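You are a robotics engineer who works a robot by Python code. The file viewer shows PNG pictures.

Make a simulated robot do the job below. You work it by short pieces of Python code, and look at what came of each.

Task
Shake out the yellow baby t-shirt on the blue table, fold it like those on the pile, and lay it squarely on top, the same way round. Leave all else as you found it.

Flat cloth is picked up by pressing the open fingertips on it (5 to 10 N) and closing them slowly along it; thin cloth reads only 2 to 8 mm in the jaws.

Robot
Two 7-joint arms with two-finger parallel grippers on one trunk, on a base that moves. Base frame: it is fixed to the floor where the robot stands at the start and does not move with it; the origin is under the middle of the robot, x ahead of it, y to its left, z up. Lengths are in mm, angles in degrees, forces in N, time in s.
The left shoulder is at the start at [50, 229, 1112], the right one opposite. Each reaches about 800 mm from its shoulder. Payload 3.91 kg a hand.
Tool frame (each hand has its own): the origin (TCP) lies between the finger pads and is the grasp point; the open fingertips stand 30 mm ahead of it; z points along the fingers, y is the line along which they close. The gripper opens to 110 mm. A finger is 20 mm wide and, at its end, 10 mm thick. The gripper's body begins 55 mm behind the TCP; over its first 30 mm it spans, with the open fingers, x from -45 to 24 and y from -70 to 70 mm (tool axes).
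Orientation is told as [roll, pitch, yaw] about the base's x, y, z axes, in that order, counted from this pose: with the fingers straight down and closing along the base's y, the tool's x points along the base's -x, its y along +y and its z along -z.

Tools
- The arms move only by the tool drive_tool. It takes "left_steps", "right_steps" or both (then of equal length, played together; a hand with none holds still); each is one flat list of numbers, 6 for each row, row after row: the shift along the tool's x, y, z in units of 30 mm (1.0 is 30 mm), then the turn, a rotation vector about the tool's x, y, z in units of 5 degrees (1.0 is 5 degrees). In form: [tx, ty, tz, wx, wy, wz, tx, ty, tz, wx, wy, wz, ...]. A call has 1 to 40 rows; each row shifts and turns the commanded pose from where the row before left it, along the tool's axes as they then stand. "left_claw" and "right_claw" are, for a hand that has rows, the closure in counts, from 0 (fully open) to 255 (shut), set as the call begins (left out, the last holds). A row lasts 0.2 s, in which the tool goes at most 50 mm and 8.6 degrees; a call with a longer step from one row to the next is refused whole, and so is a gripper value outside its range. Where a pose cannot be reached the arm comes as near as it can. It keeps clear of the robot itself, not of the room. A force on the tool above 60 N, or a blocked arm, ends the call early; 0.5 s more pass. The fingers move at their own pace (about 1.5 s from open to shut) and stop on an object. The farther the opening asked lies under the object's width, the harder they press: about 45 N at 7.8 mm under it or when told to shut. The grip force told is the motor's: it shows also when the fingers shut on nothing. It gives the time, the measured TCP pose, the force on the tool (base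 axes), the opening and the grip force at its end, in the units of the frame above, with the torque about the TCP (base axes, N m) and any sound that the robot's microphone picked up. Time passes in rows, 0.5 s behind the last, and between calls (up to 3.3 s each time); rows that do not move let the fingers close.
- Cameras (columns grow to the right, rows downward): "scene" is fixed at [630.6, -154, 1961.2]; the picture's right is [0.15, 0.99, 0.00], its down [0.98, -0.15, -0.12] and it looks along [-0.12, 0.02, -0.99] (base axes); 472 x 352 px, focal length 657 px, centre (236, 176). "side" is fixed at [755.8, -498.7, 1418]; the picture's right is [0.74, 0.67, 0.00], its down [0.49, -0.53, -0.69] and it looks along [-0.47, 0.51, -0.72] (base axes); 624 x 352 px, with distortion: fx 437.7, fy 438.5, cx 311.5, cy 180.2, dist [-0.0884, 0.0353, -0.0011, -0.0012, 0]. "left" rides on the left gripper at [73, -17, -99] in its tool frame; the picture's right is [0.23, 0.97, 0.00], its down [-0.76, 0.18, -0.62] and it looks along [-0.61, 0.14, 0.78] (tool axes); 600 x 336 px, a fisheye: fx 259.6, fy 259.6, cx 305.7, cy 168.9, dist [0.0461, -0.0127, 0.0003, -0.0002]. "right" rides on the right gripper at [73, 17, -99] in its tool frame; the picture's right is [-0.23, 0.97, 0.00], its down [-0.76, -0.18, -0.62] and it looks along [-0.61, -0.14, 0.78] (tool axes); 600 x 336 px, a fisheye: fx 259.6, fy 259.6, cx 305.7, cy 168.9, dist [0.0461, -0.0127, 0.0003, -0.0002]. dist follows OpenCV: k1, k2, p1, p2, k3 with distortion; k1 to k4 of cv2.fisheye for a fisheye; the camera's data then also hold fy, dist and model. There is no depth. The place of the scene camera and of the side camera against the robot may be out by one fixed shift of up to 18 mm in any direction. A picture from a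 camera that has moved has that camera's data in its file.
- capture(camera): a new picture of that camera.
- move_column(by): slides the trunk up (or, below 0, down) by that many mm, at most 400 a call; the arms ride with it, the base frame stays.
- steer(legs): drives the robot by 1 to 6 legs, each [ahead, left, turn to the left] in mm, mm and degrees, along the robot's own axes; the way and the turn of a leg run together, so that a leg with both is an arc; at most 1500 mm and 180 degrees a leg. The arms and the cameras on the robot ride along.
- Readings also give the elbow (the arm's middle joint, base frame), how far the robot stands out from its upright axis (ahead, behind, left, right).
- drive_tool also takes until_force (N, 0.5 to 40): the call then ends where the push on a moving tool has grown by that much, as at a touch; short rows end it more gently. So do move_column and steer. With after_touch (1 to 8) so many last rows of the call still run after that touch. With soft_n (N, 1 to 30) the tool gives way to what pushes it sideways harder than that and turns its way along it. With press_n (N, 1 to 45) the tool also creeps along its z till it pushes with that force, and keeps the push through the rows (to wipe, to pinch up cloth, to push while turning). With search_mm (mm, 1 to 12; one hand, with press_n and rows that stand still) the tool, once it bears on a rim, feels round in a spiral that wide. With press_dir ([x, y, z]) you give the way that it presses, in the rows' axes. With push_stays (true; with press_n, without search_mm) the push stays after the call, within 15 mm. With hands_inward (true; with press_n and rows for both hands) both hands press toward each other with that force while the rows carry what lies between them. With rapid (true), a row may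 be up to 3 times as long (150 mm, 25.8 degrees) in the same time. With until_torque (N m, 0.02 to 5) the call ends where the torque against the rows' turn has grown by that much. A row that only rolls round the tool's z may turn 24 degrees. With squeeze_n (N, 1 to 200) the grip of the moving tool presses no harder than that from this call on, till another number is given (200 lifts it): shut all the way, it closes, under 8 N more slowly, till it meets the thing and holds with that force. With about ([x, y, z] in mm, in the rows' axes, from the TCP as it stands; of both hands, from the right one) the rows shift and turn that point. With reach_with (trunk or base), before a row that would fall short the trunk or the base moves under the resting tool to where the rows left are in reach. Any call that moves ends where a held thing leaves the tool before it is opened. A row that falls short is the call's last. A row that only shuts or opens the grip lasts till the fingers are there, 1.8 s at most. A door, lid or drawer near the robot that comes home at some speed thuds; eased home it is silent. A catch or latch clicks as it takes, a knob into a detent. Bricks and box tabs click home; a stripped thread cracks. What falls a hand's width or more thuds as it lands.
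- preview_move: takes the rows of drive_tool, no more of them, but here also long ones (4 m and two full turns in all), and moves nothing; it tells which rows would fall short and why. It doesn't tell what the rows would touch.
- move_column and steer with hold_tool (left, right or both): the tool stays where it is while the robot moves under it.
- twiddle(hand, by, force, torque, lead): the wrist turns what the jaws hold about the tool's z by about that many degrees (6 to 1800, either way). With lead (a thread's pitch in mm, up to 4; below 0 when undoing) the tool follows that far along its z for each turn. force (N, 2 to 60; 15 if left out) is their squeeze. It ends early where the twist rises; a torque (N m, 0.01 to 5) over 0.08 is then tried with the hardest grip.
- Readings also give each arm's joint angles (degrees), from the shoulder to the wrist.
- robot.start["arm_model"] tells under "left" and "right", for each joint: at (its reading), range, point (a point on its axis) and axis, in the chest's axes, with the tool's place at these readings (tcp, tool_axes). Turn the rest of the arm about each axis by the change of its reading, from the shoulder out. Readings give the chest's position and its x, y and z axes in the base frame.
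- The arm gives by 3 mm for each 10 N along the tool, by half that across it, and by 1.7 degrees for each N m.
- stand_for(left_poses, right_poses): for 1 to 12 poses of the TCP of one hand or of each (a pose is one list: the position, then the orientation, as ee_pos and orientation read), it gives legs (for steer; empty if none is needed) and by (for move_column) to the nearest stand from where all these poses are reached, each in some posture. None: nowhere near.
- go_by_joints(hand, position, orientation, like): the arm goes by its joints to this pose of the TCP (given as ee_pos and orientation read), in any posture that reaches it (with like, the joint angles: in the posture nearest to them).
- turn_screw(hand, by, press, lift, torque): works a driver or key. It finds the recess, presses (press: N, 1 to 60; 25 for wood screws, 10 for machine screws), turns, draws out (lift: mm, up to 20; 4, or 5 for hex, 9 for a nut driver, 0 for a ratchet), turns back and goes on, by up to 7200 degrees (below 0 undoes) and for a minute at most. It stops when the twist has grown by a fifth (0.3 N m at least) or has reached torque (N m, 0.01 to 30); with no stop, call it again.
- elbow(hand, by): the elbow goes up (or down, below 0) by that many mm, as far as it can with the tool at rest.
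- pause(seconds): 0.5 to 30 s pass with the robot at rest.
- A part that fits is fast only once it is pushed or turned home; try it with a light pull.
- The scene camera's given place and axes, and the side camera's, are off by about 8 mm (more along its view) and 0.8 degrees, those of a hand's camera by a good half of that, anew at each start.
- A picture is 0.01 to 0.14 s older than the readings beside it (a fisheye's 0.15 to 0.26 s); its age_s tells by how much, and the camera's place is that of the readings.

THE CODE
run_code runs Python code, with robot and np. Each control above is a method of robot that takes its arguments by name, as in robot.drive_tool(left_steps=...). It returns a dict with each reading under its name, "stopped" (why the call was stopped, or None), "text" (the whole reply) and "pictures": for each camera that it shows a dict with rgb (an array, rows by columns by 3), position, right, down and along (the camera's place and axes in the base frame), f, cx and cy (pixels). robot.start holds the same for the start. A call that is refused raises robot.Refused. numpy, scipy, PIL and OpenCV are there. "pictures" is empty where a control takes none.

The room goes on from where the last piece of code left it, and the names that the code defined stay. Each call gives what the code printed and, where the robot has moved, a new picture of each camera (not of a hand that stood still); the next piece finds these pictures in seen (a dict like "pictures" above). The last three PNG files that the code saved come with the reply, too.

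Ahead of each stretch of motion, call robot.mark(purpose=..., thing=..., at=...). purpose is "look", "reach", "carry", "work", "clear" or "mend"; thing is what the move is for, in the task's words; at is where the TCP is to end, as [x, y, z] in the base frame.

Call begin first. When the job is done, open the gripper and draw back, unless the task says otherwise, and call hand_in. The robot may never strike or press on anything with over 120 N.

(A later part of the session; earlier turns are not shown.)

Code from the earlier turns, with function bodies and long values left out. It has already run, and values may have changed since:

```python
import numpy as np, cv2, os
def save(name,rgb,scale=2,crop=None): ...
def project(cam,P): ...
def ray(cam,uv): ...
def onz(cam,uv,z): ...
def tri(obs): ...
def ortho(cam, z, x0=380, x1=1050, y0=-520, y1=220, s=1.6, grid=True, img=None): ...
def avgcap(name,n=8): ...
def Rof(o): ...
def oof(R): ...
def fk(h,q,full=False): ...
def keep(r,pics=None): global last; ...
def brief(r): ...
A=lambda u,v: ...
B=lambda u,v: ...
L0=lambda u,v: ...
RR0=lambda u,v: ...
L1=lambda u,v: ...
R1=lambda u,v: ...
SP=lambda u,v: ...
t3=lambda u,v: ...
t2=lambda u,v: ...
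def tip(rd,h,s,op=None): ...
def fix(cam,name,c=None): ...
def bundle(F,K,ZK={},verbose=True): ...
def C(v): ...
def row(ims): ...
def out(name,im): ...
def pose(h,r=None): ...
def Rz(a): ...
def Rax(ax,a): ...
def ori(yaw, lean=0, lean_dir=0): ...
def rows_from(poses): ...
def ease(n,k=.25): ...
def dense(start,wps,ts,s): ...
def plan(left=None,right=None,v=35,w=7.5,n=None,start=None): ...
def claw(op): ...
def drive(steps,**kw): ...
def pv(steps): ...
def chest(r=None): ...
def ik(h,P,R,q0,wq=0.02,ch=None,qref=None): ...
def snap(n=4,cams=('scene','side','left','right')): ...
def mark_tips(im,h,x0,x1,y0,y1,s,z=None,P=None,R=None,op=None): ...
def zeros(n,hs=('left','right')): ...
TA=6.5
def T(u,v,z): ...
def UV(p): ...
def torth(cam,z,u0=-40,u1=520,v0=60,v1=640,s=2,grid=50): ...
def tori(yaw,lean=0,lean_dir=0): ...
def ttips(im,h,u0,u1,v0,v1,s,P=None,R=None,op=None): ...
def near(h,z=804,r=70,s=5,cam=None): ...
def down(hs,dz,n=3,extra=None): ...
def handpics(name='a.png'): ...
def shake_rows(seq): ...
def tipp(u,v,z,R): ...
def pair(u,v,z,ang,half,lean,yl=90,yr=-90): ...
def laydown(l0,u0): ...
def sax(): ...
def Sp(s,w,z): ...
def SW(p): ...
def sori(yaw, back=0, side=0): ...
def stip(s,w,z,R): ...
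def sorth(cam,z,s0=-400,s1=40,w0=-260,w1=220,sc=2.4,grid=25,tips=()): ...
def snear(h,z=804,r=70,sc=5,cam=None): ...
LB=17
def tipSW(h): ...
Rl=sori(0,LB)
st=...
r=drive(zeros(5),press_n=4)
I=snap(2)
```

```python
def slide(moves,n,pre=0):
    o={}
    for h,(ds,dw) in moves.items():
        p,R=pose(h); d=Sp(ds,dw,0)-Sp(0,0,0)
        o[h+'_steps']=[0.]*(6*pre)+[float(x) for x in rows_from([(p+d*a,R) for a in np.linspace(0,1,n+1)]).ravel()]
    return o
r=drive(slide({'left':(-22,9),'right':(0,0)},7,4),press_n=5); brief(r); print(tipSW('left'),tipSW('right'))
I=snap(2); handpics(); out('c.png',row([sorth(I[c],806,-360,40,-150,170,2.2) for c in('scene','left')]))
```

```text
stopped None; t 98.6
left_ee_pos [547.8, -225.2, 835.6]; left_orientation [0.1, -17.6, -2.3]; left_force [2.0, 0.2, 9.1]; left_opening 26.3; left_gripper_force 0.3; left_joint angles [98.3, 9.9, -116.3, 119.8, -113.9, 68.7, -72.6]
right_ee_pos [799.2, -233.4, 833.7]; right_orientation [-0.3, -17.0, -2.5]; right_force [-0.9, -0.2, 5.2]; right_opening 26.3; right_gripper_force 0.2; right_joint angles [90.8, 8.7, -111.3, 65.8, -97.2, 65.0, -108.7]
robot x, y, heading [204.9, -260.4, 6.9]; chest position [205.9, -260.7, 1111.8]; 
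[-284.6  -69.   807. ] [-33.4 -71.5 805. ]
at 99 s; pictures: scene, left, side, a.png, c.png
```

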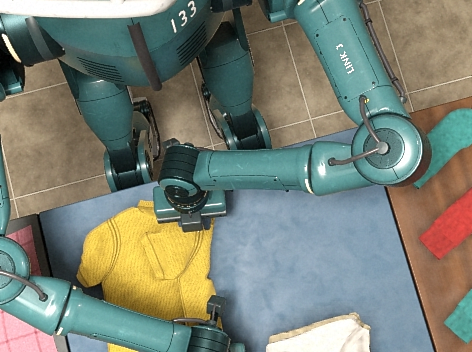

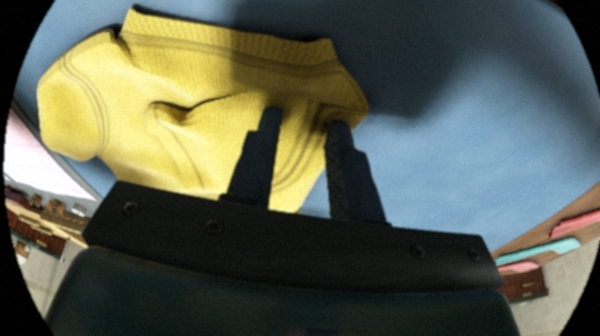

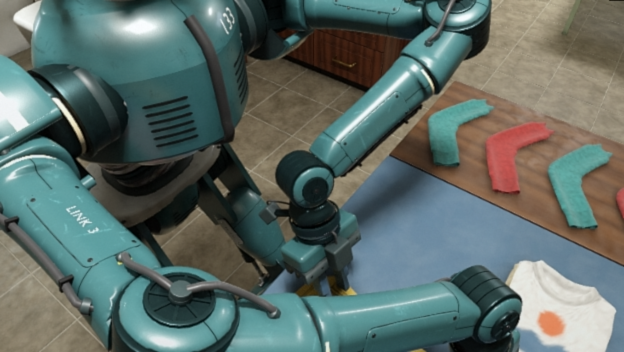

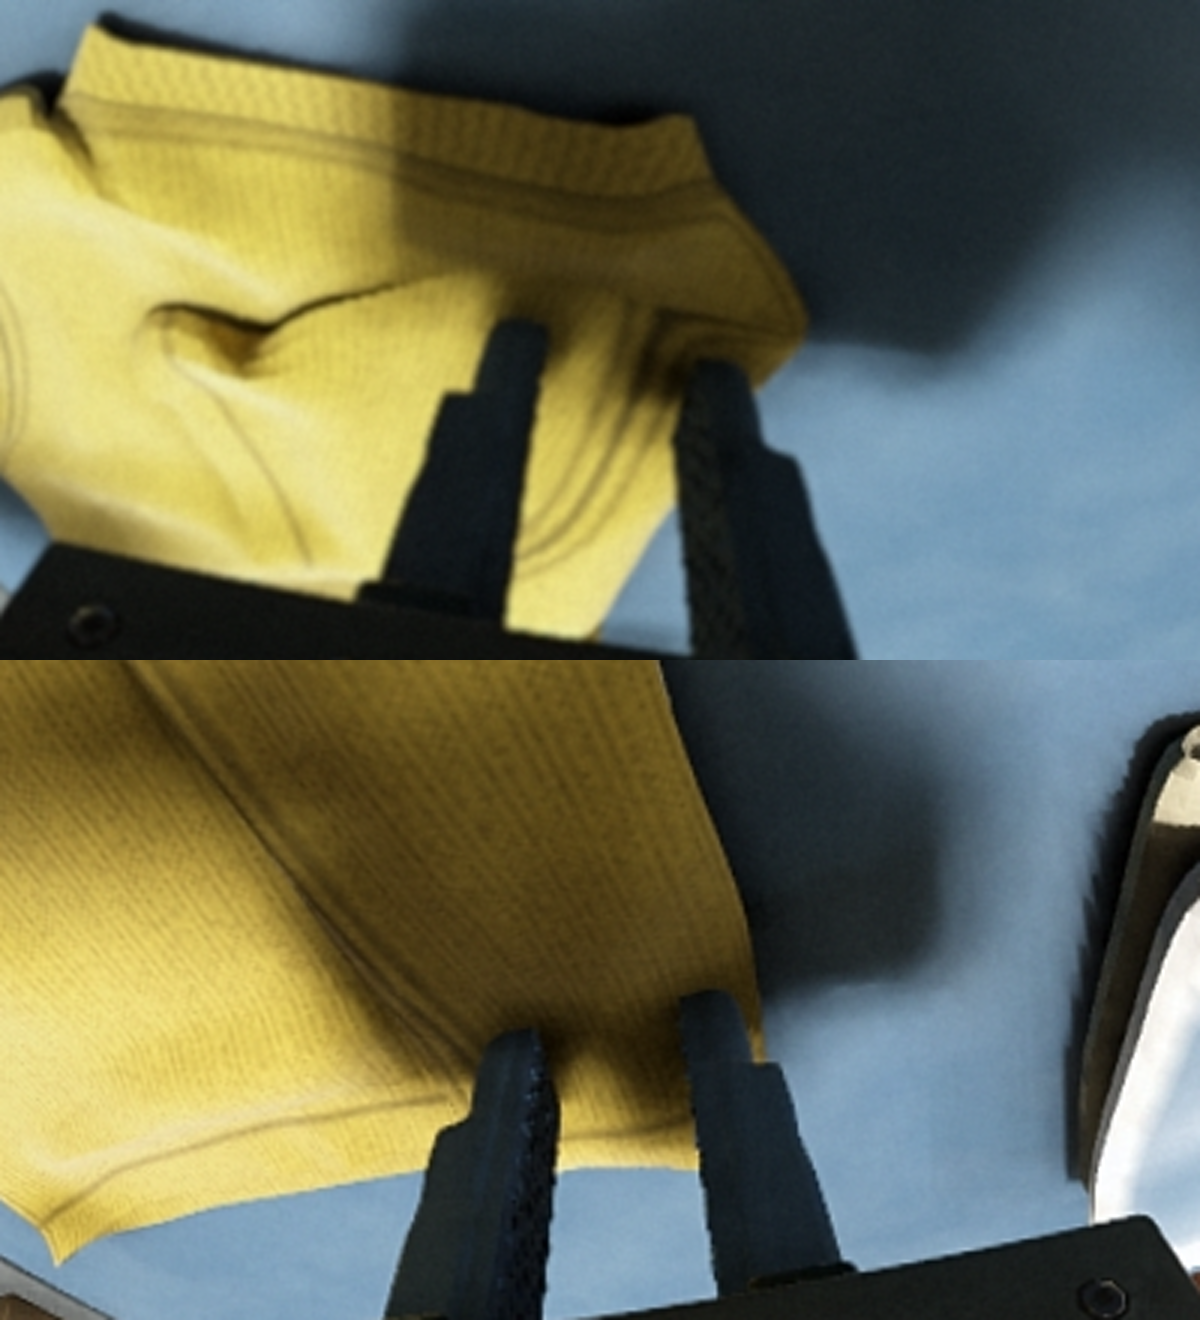

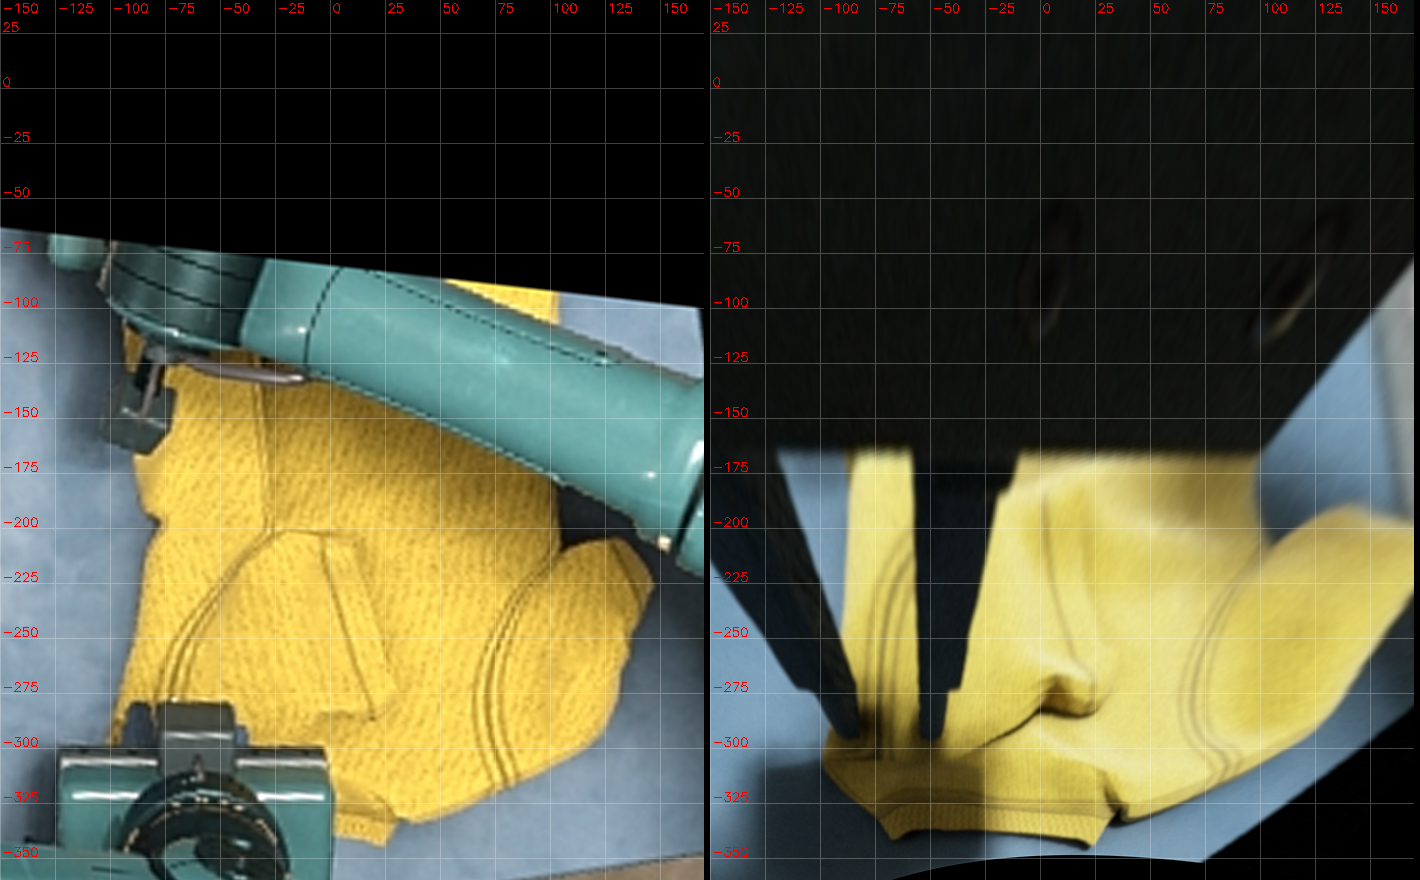

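```python
r=drive(slide({'left':(-11,0),'right':(0,0)},5,0),press_n=4); brief(r); print(tipSW('left'),tipSW('right'))
I=snap(2); handpics(); out('c.png',row([sorth(I[c],806,-370,40,-150,170,2.2) for c in('scene','left')]))
```

```text
stopped None; t 100.1
left_ee_pos [535.4, -224.8, 835.7]; left_orientation [0.1, -17.5, -2.4]; left_force [1.4, 0.0, 4.8]; left_opening 26.3; left_gripper_force 0.0; left_joint angles [98.2, 9.6, -116.2, 121.9, -114.6, 69.7, -70.4]
right_ee_pos [799.2, -233.4, 833.7]; right_orientation [-0.3, -16.9, -2.5]; right_force [-1.1, -0.3, 4.5]; right_opening 26.3; right_gripper_force 0.1; right_joint angles [90.9, 8.7, -111.3, 65.9, -97.2, 65.1, -108.7]
robot x, y, heading [204.9, -260.4, 6.9]; chest position [206.2, -260.7, 1111.7]; 
[-297.1  -68.8  807.1] [-33.5 -71.5 805. ]
at 100 s; pictures: scene, left, side, a.png, c.png
```

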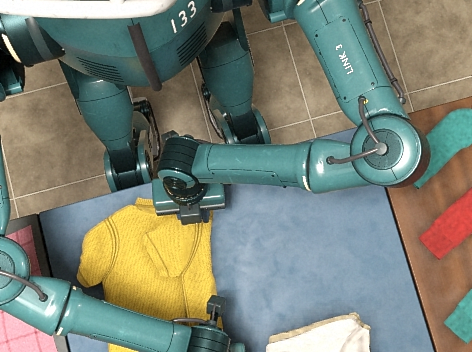

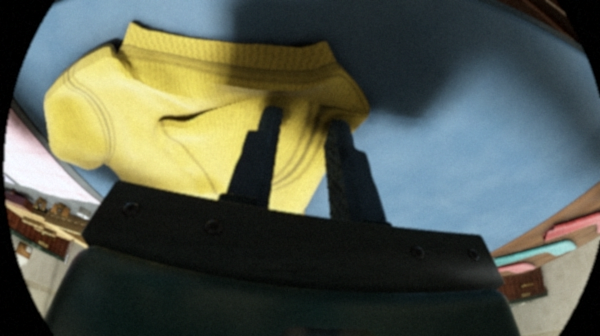

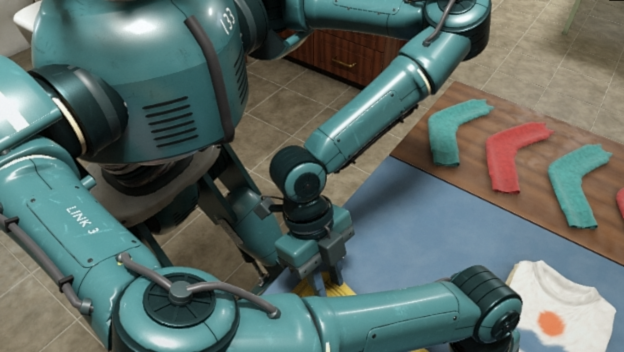

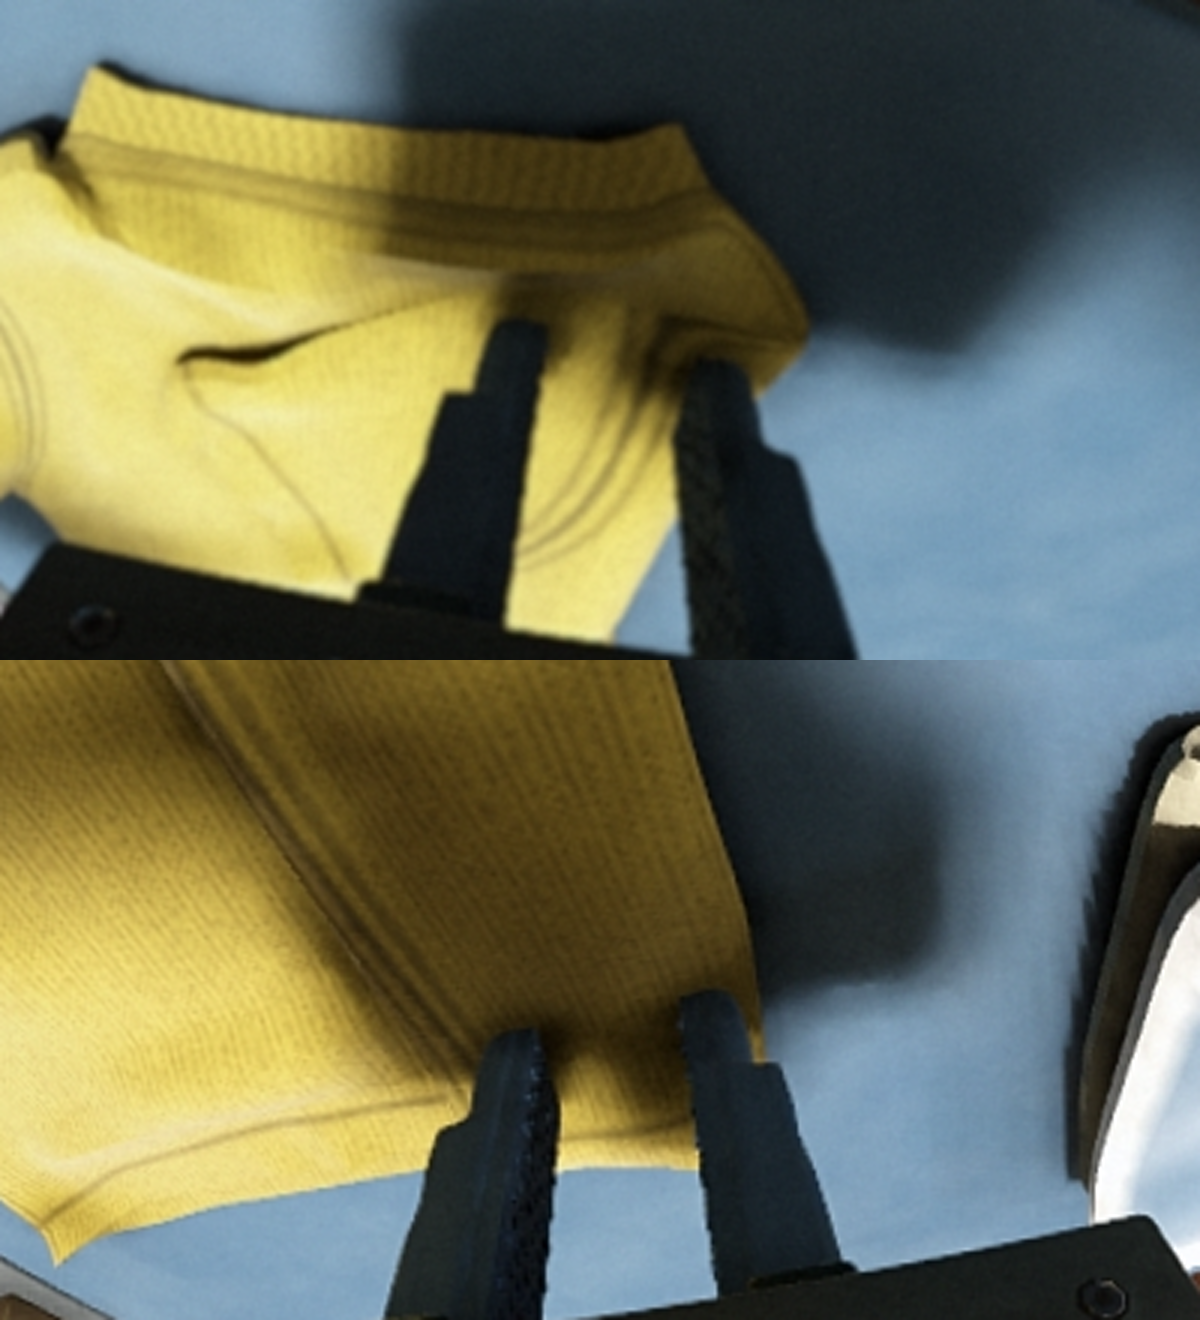

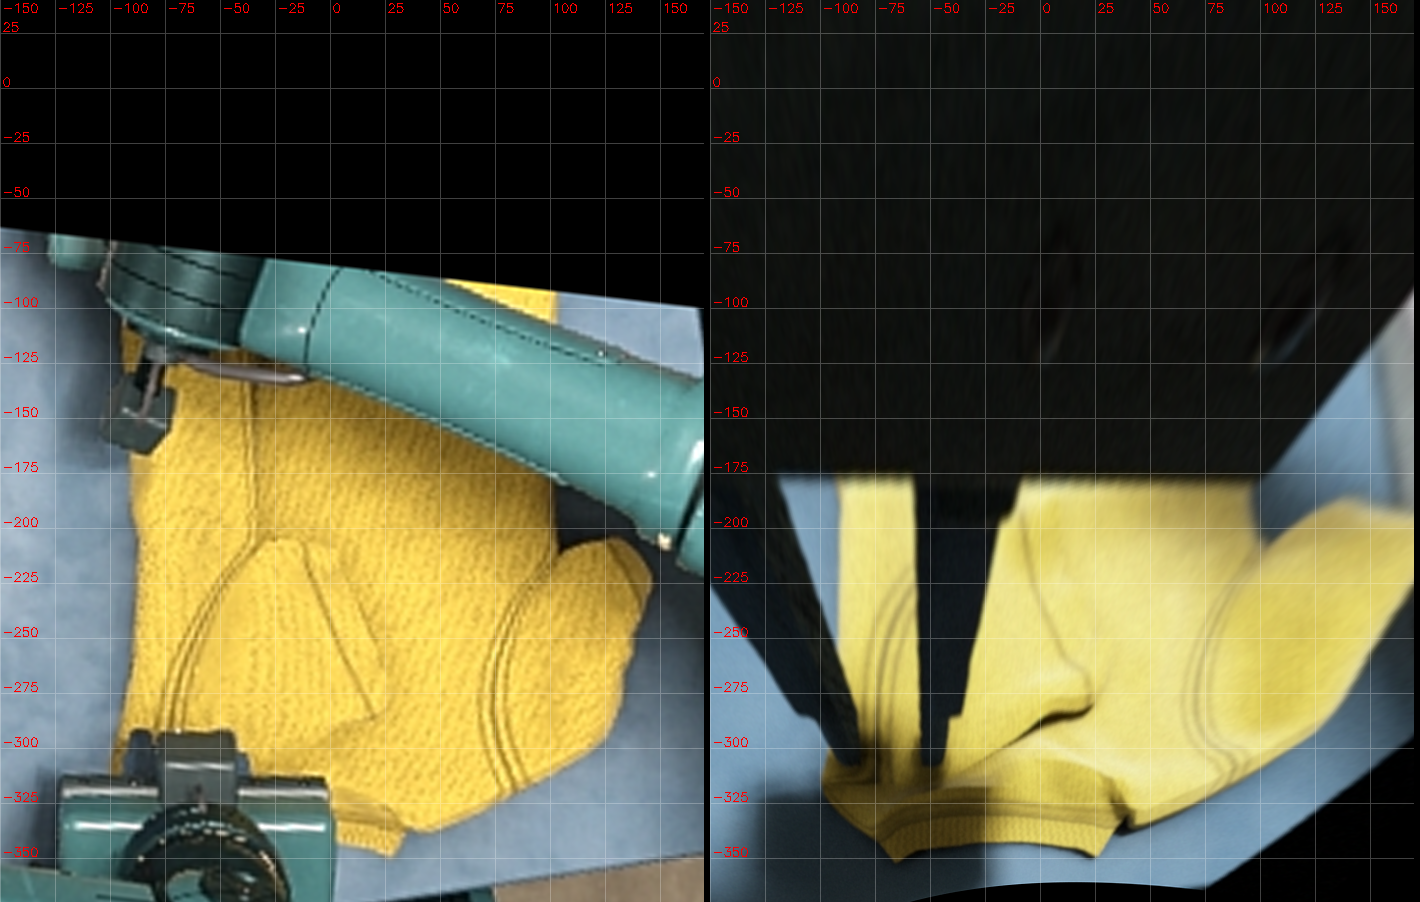

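```python
def base_now(): x,y,h=last['robot x, y, heading']; return np.array([x,y]),h
def pre(posep,b1,h1):
    # where the hand must be now, so that the step to (b1,h1) carries it to posep
    b0,h0=base_now(); Rd=Rz(h0-h1); p,R=posep
    return np.r_[b0,0]+Rd@(p-np.r_[b1,0]),Rd@R
def leg(b1,h1):
    b0,h0=base_now(); d=Rz(-(h0+h1)/2)[:2,:2]@(np.array(b1)-b0); return [float(d[0]),float(d[1]),float(h1-h0)]
b1,h1=T(-250,400,0)[:2],TA-9
hl=stip(-38,93,862,sori(0,LB)); hr=stip(-255,135,872,sori(0,LB))
pl,pr=pre(hl,b1,h1),pre(hr,b1,h1); print(SW(pl[0]),SW(pr[0]),leg(b1,h1))
st=plan(left=[stip(-297,-72,845,Rl),stip(-250,-125,870,Rl),stip(-130,-125,875,sori(5,LB)),pl],
        right=[stip(-34,-68,845,Rl),stip(-70,60,872,Rl),stip(-190,110,875,sori(5,LB)),pr],v=34); pv(st)
D=plan.D; print(min(np.linalg.norm(a[0]-b[0]) for a,b in zip(D['left'],D['right'])))
for a,b in zip(D['left'],D['right']): print(SW(a[0])-SW(b[0]),end=' ')
```

```text
[-66.5 -65.  890.7] [-273.7   11.9  900.7] [14.467941646372061, -65.93353682240347, -9.4]
16 rows: every row is in reach
220.963407192346
[-263.9    2.9    2. ] [-263.9    2.4    1.5] [-263.5   -0.5    0.5] [-261.8   -9.6   -0.3] [-251.   -48.7   -1.2] [-231.1 -105.5   -2. ] [-204.6 -158.8   -2.3] [-173.4 -188.4   -1.9] [-121.6 -206.2   -1.1] [ -53.1 -221.8   -0.5] [  15.8 -232.3   -0.1] [  69.5 -234.3   -0. ] [ 113.7 -214.6   -1.3] [ 154.2 -172.8   -4. ] [ 182.2 -129.    -6.8] [199.1 -95.4  -8.9] [207.2 -76.9 -10. ]
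at 100 s; pictures: scene, side
```

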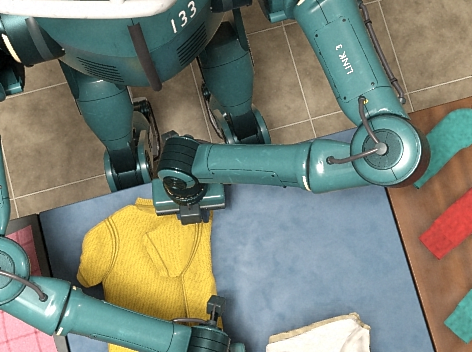

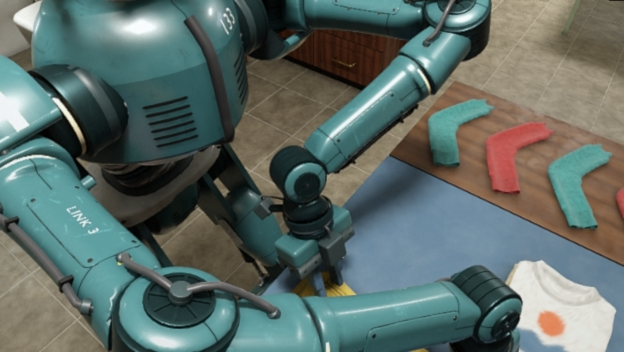

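```python
robot.mark(purpose='reach',thing='yellow baby t-shirt, right sleeve and right hem corner',at=hr[0].round().tolist())
r=drive(st,left_claw=claw(32),right_claw=claw(36))
r=keep(robot.steer(legs=[leg(b1,h1)])); brief(r); print(tipSW('left'),tipSW('right'))
I=snap(3); handpics(); out('c.png',row([sorth(I[c],806,-370,40,-150,200,2.2) for c in('scene','left')])); out('b.png',sorth(I['right'],810,-340,-160,40,220,6,25,('right',)))
```

```text
stopped None; t 105.5
left_ee_pos [787.1, -395.5, 887.3]; left_orientation [-0.2, -16.8, -2.3]; left_force [0.0, -0.1, 0.0]; left_opening 32.2; left_gripper_force 0.1; left_joint angles [96.2, -1.1, -108.9, 64.2, -91.6, 68.5, -112.7]
right_ee_pos [568.9, -429.8, 898.1]; right_orientation [0.3, -17.0, -2.6]; right_force [-0.3, 0.1, -0.3]; right_opening 36.3; right_gripper_force 0.1; right_joint angles [104.2, 31.7, -110.6, 132.6, -107.2, 75.5, -76.2]
robot x, y, heading [218.7, -327.6, -2.2]; chest position [223.3, -326.2, 1110.7]; 
[-38.5  90.9 858.6] [-254.9  134.5  869.4]
at 105 s; pictures: scene, right, left, side, a.png, c.png, b.png
```

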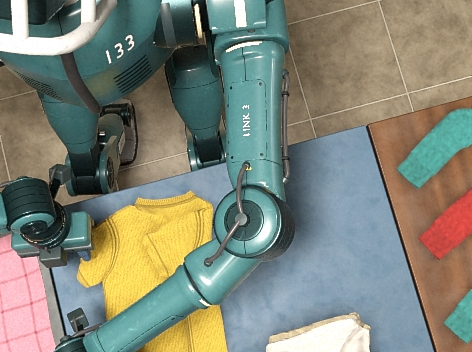

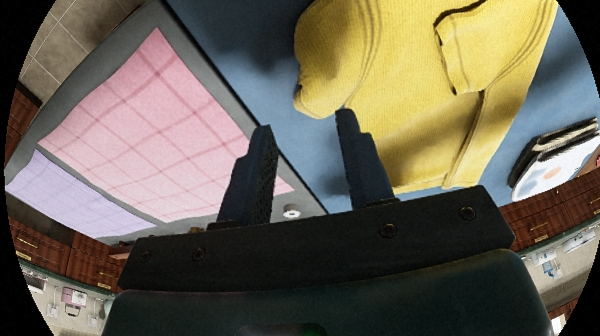

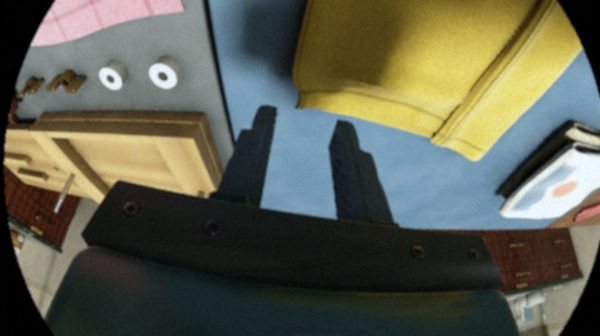

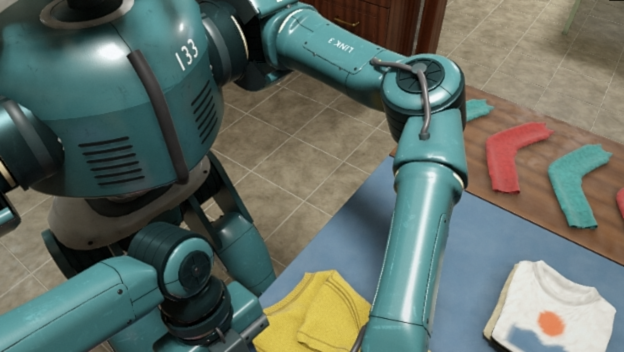

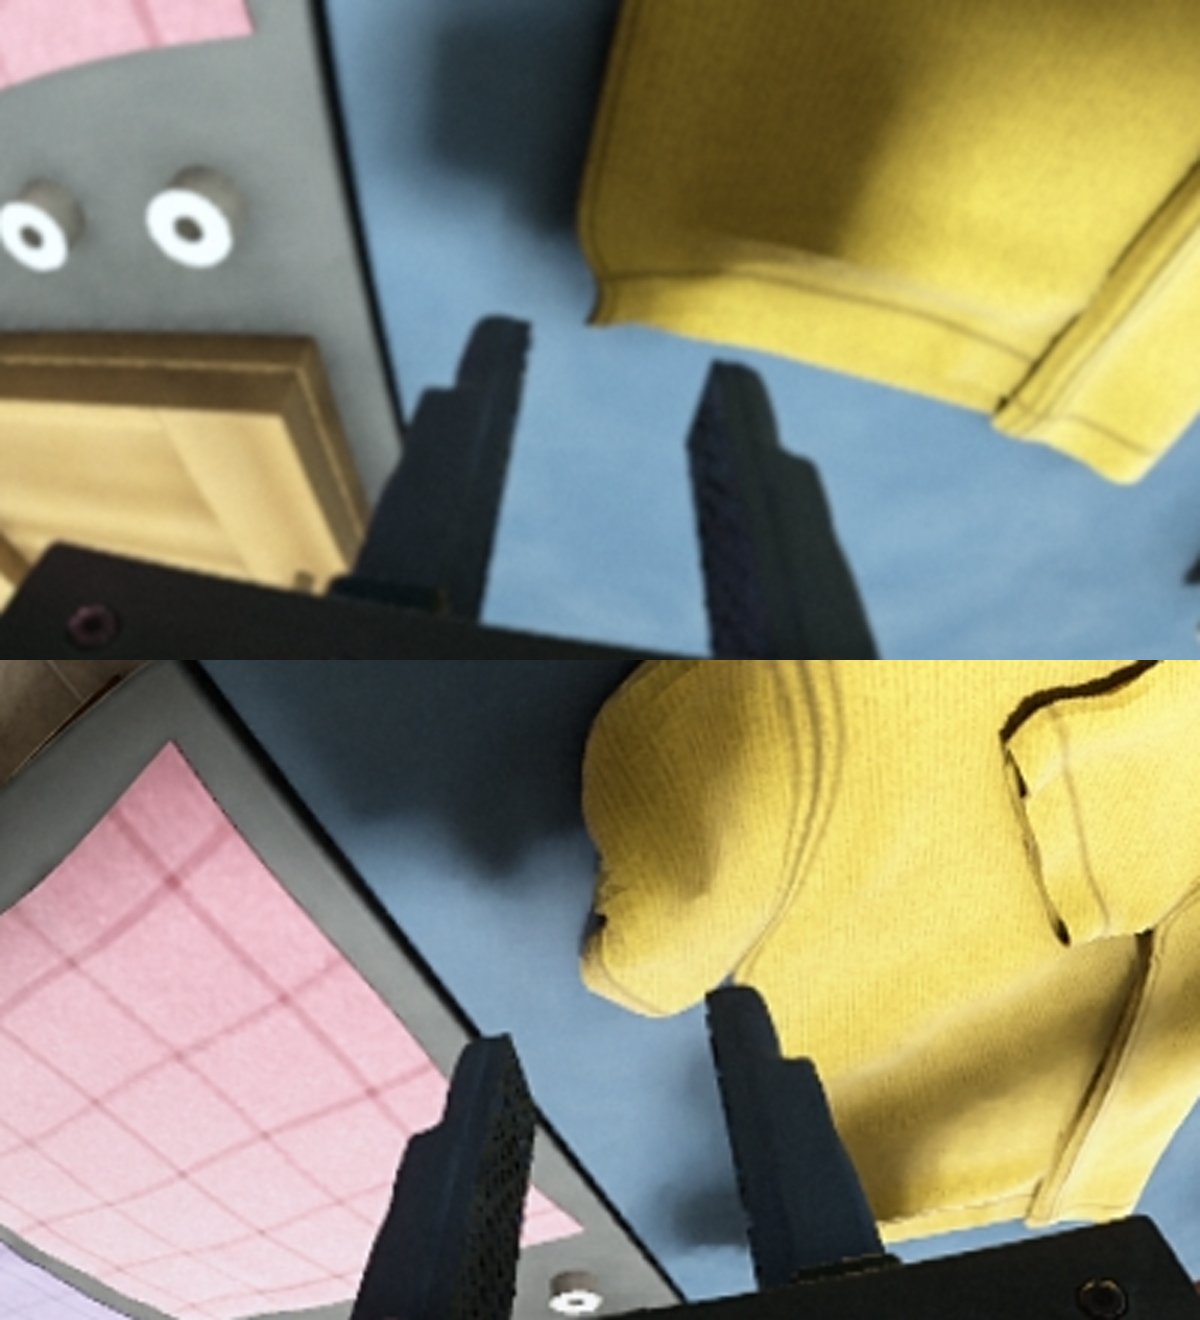

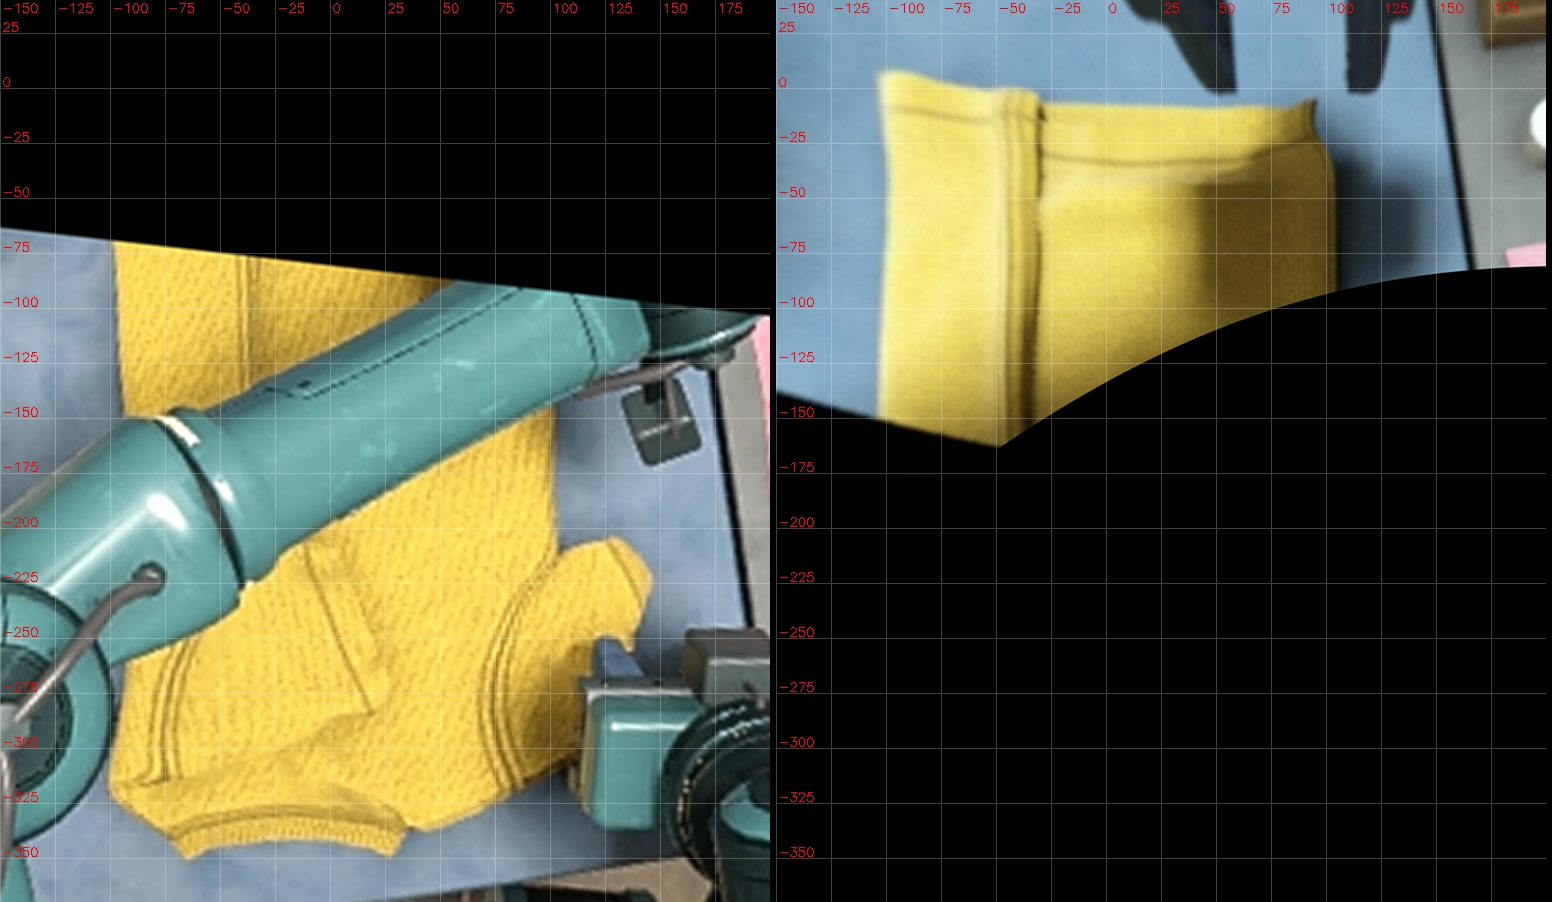

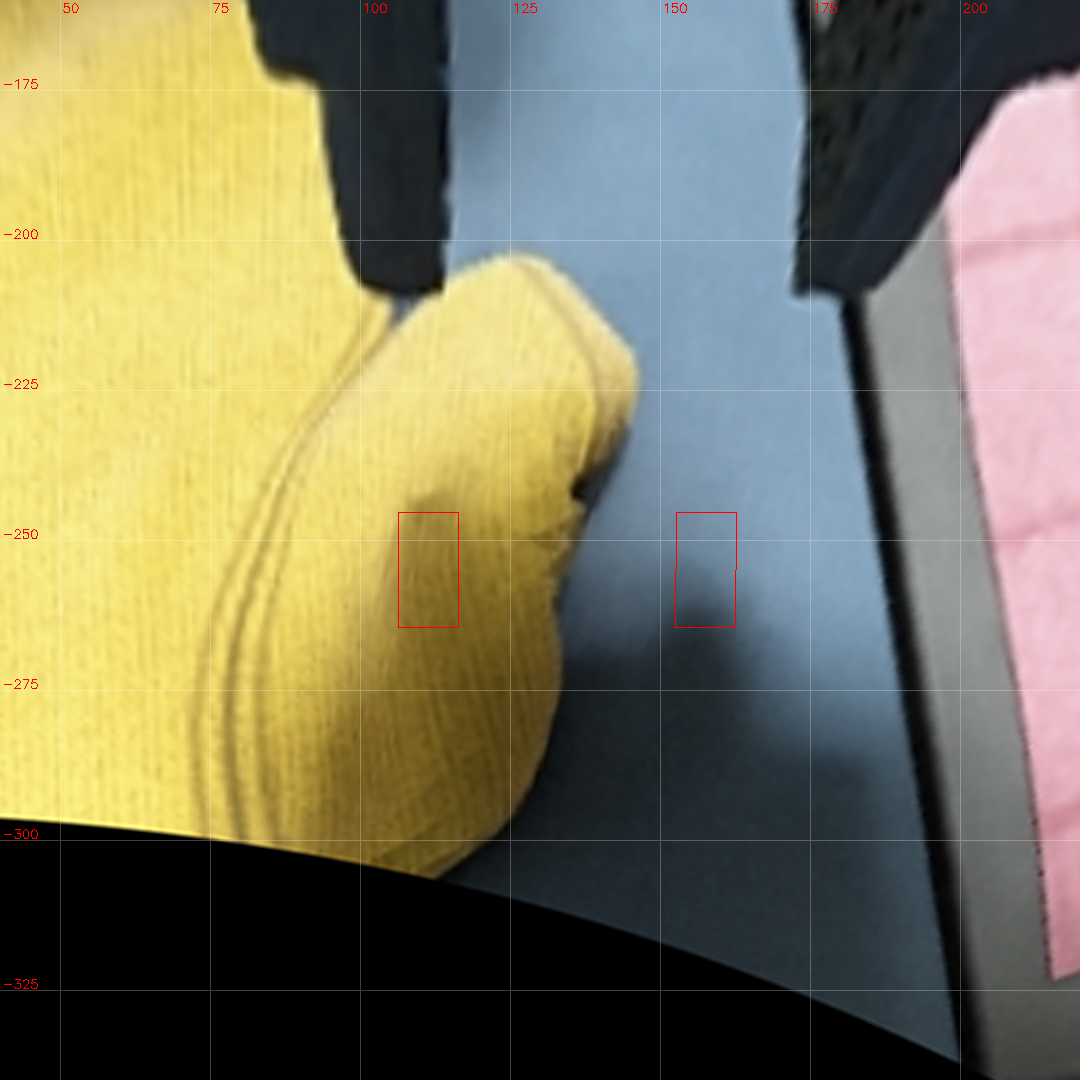

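```python
st=plan(left=[stip(-36,95,835,Rl),stip(-35,95,809,Rl)],right=[stip(-266,129,840,Rl),stip(-268,128,811,Rl)],v=16)
r=drive(st,left_claw=claw(32),right_claw=claw(34))
r=drive(zeros(6),press_n=7); brief(r); print(tipSW('left'),tipSW('right'))
I=snap(1,('left','right')); handpics('b.png')
r=drive(zeros(4),press_n=7,left_claw=255,right_claw=255); brief(r)
I=snap(3); handpics(); out('c.png',row([sorth(I[c],806,-370,40,-150,200,2.2) for c in('scene','left')]))
```

```text
stopped None; t 108.4
left_ee_pos [792.6, -400.6, 832.9]; left_orientation [0.1, -17.1, -2.4]; left_force [-0.6, 0.3, 5.9]; left_opening 32.2; left_gripper_force 0.6; left_joint angles [90.1, -4.2, -111.6, 58.1, -94.6, 64.3, -113.4]
right_ee_pos [558.9, -422.4, 831.8]; right_orientation [0.1, -17.2, -2.4]; right_force [-2.1, -1.3, 8.2]; right_opening 32.9; right_gripper_force 0.1; right_joint angles [95.1, 27.5, -116.9, 130.4, -120.2, 73.6, -70.0]
robot x, y, heading [218.8, -328.0, -2.3]; chest position [222.9, -326.4, 1110.5]; 
[-32.7  95.6 804.2] [-265.1  127.6  803.1]
stopped None; t 110.1
left_ee_pos [793.0, -400.6, 833.1]; left_orientation [0.2, -17.3, -2.4]; left_force [-0.4, 0.1, 5.5]; left_opening 2.2; left_gripper_force 45.0; left_joint angles [90.2, -4.2, -111.7, 58.2, -94.8, 64.2, -113.2]
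right_ee_pos [559.5, -422.8, 831.9]; right_orientation [0.3, -17.5, -2.5]; right_force [-0.2, 0.0, 7.9]; right_opening 3.0; right_gripper_force 44.8; right_joint angles [95.1, 27.7, -116.9, 130.5, -120.7, 73.5, -69.9]
robot x, y, heading [218.8, -328.0, -2.3]; chest position [223.0, -326.3, 1110.4];
at 110 s; pictures: scene, right, left, side, b.png, a.png, c.png
```

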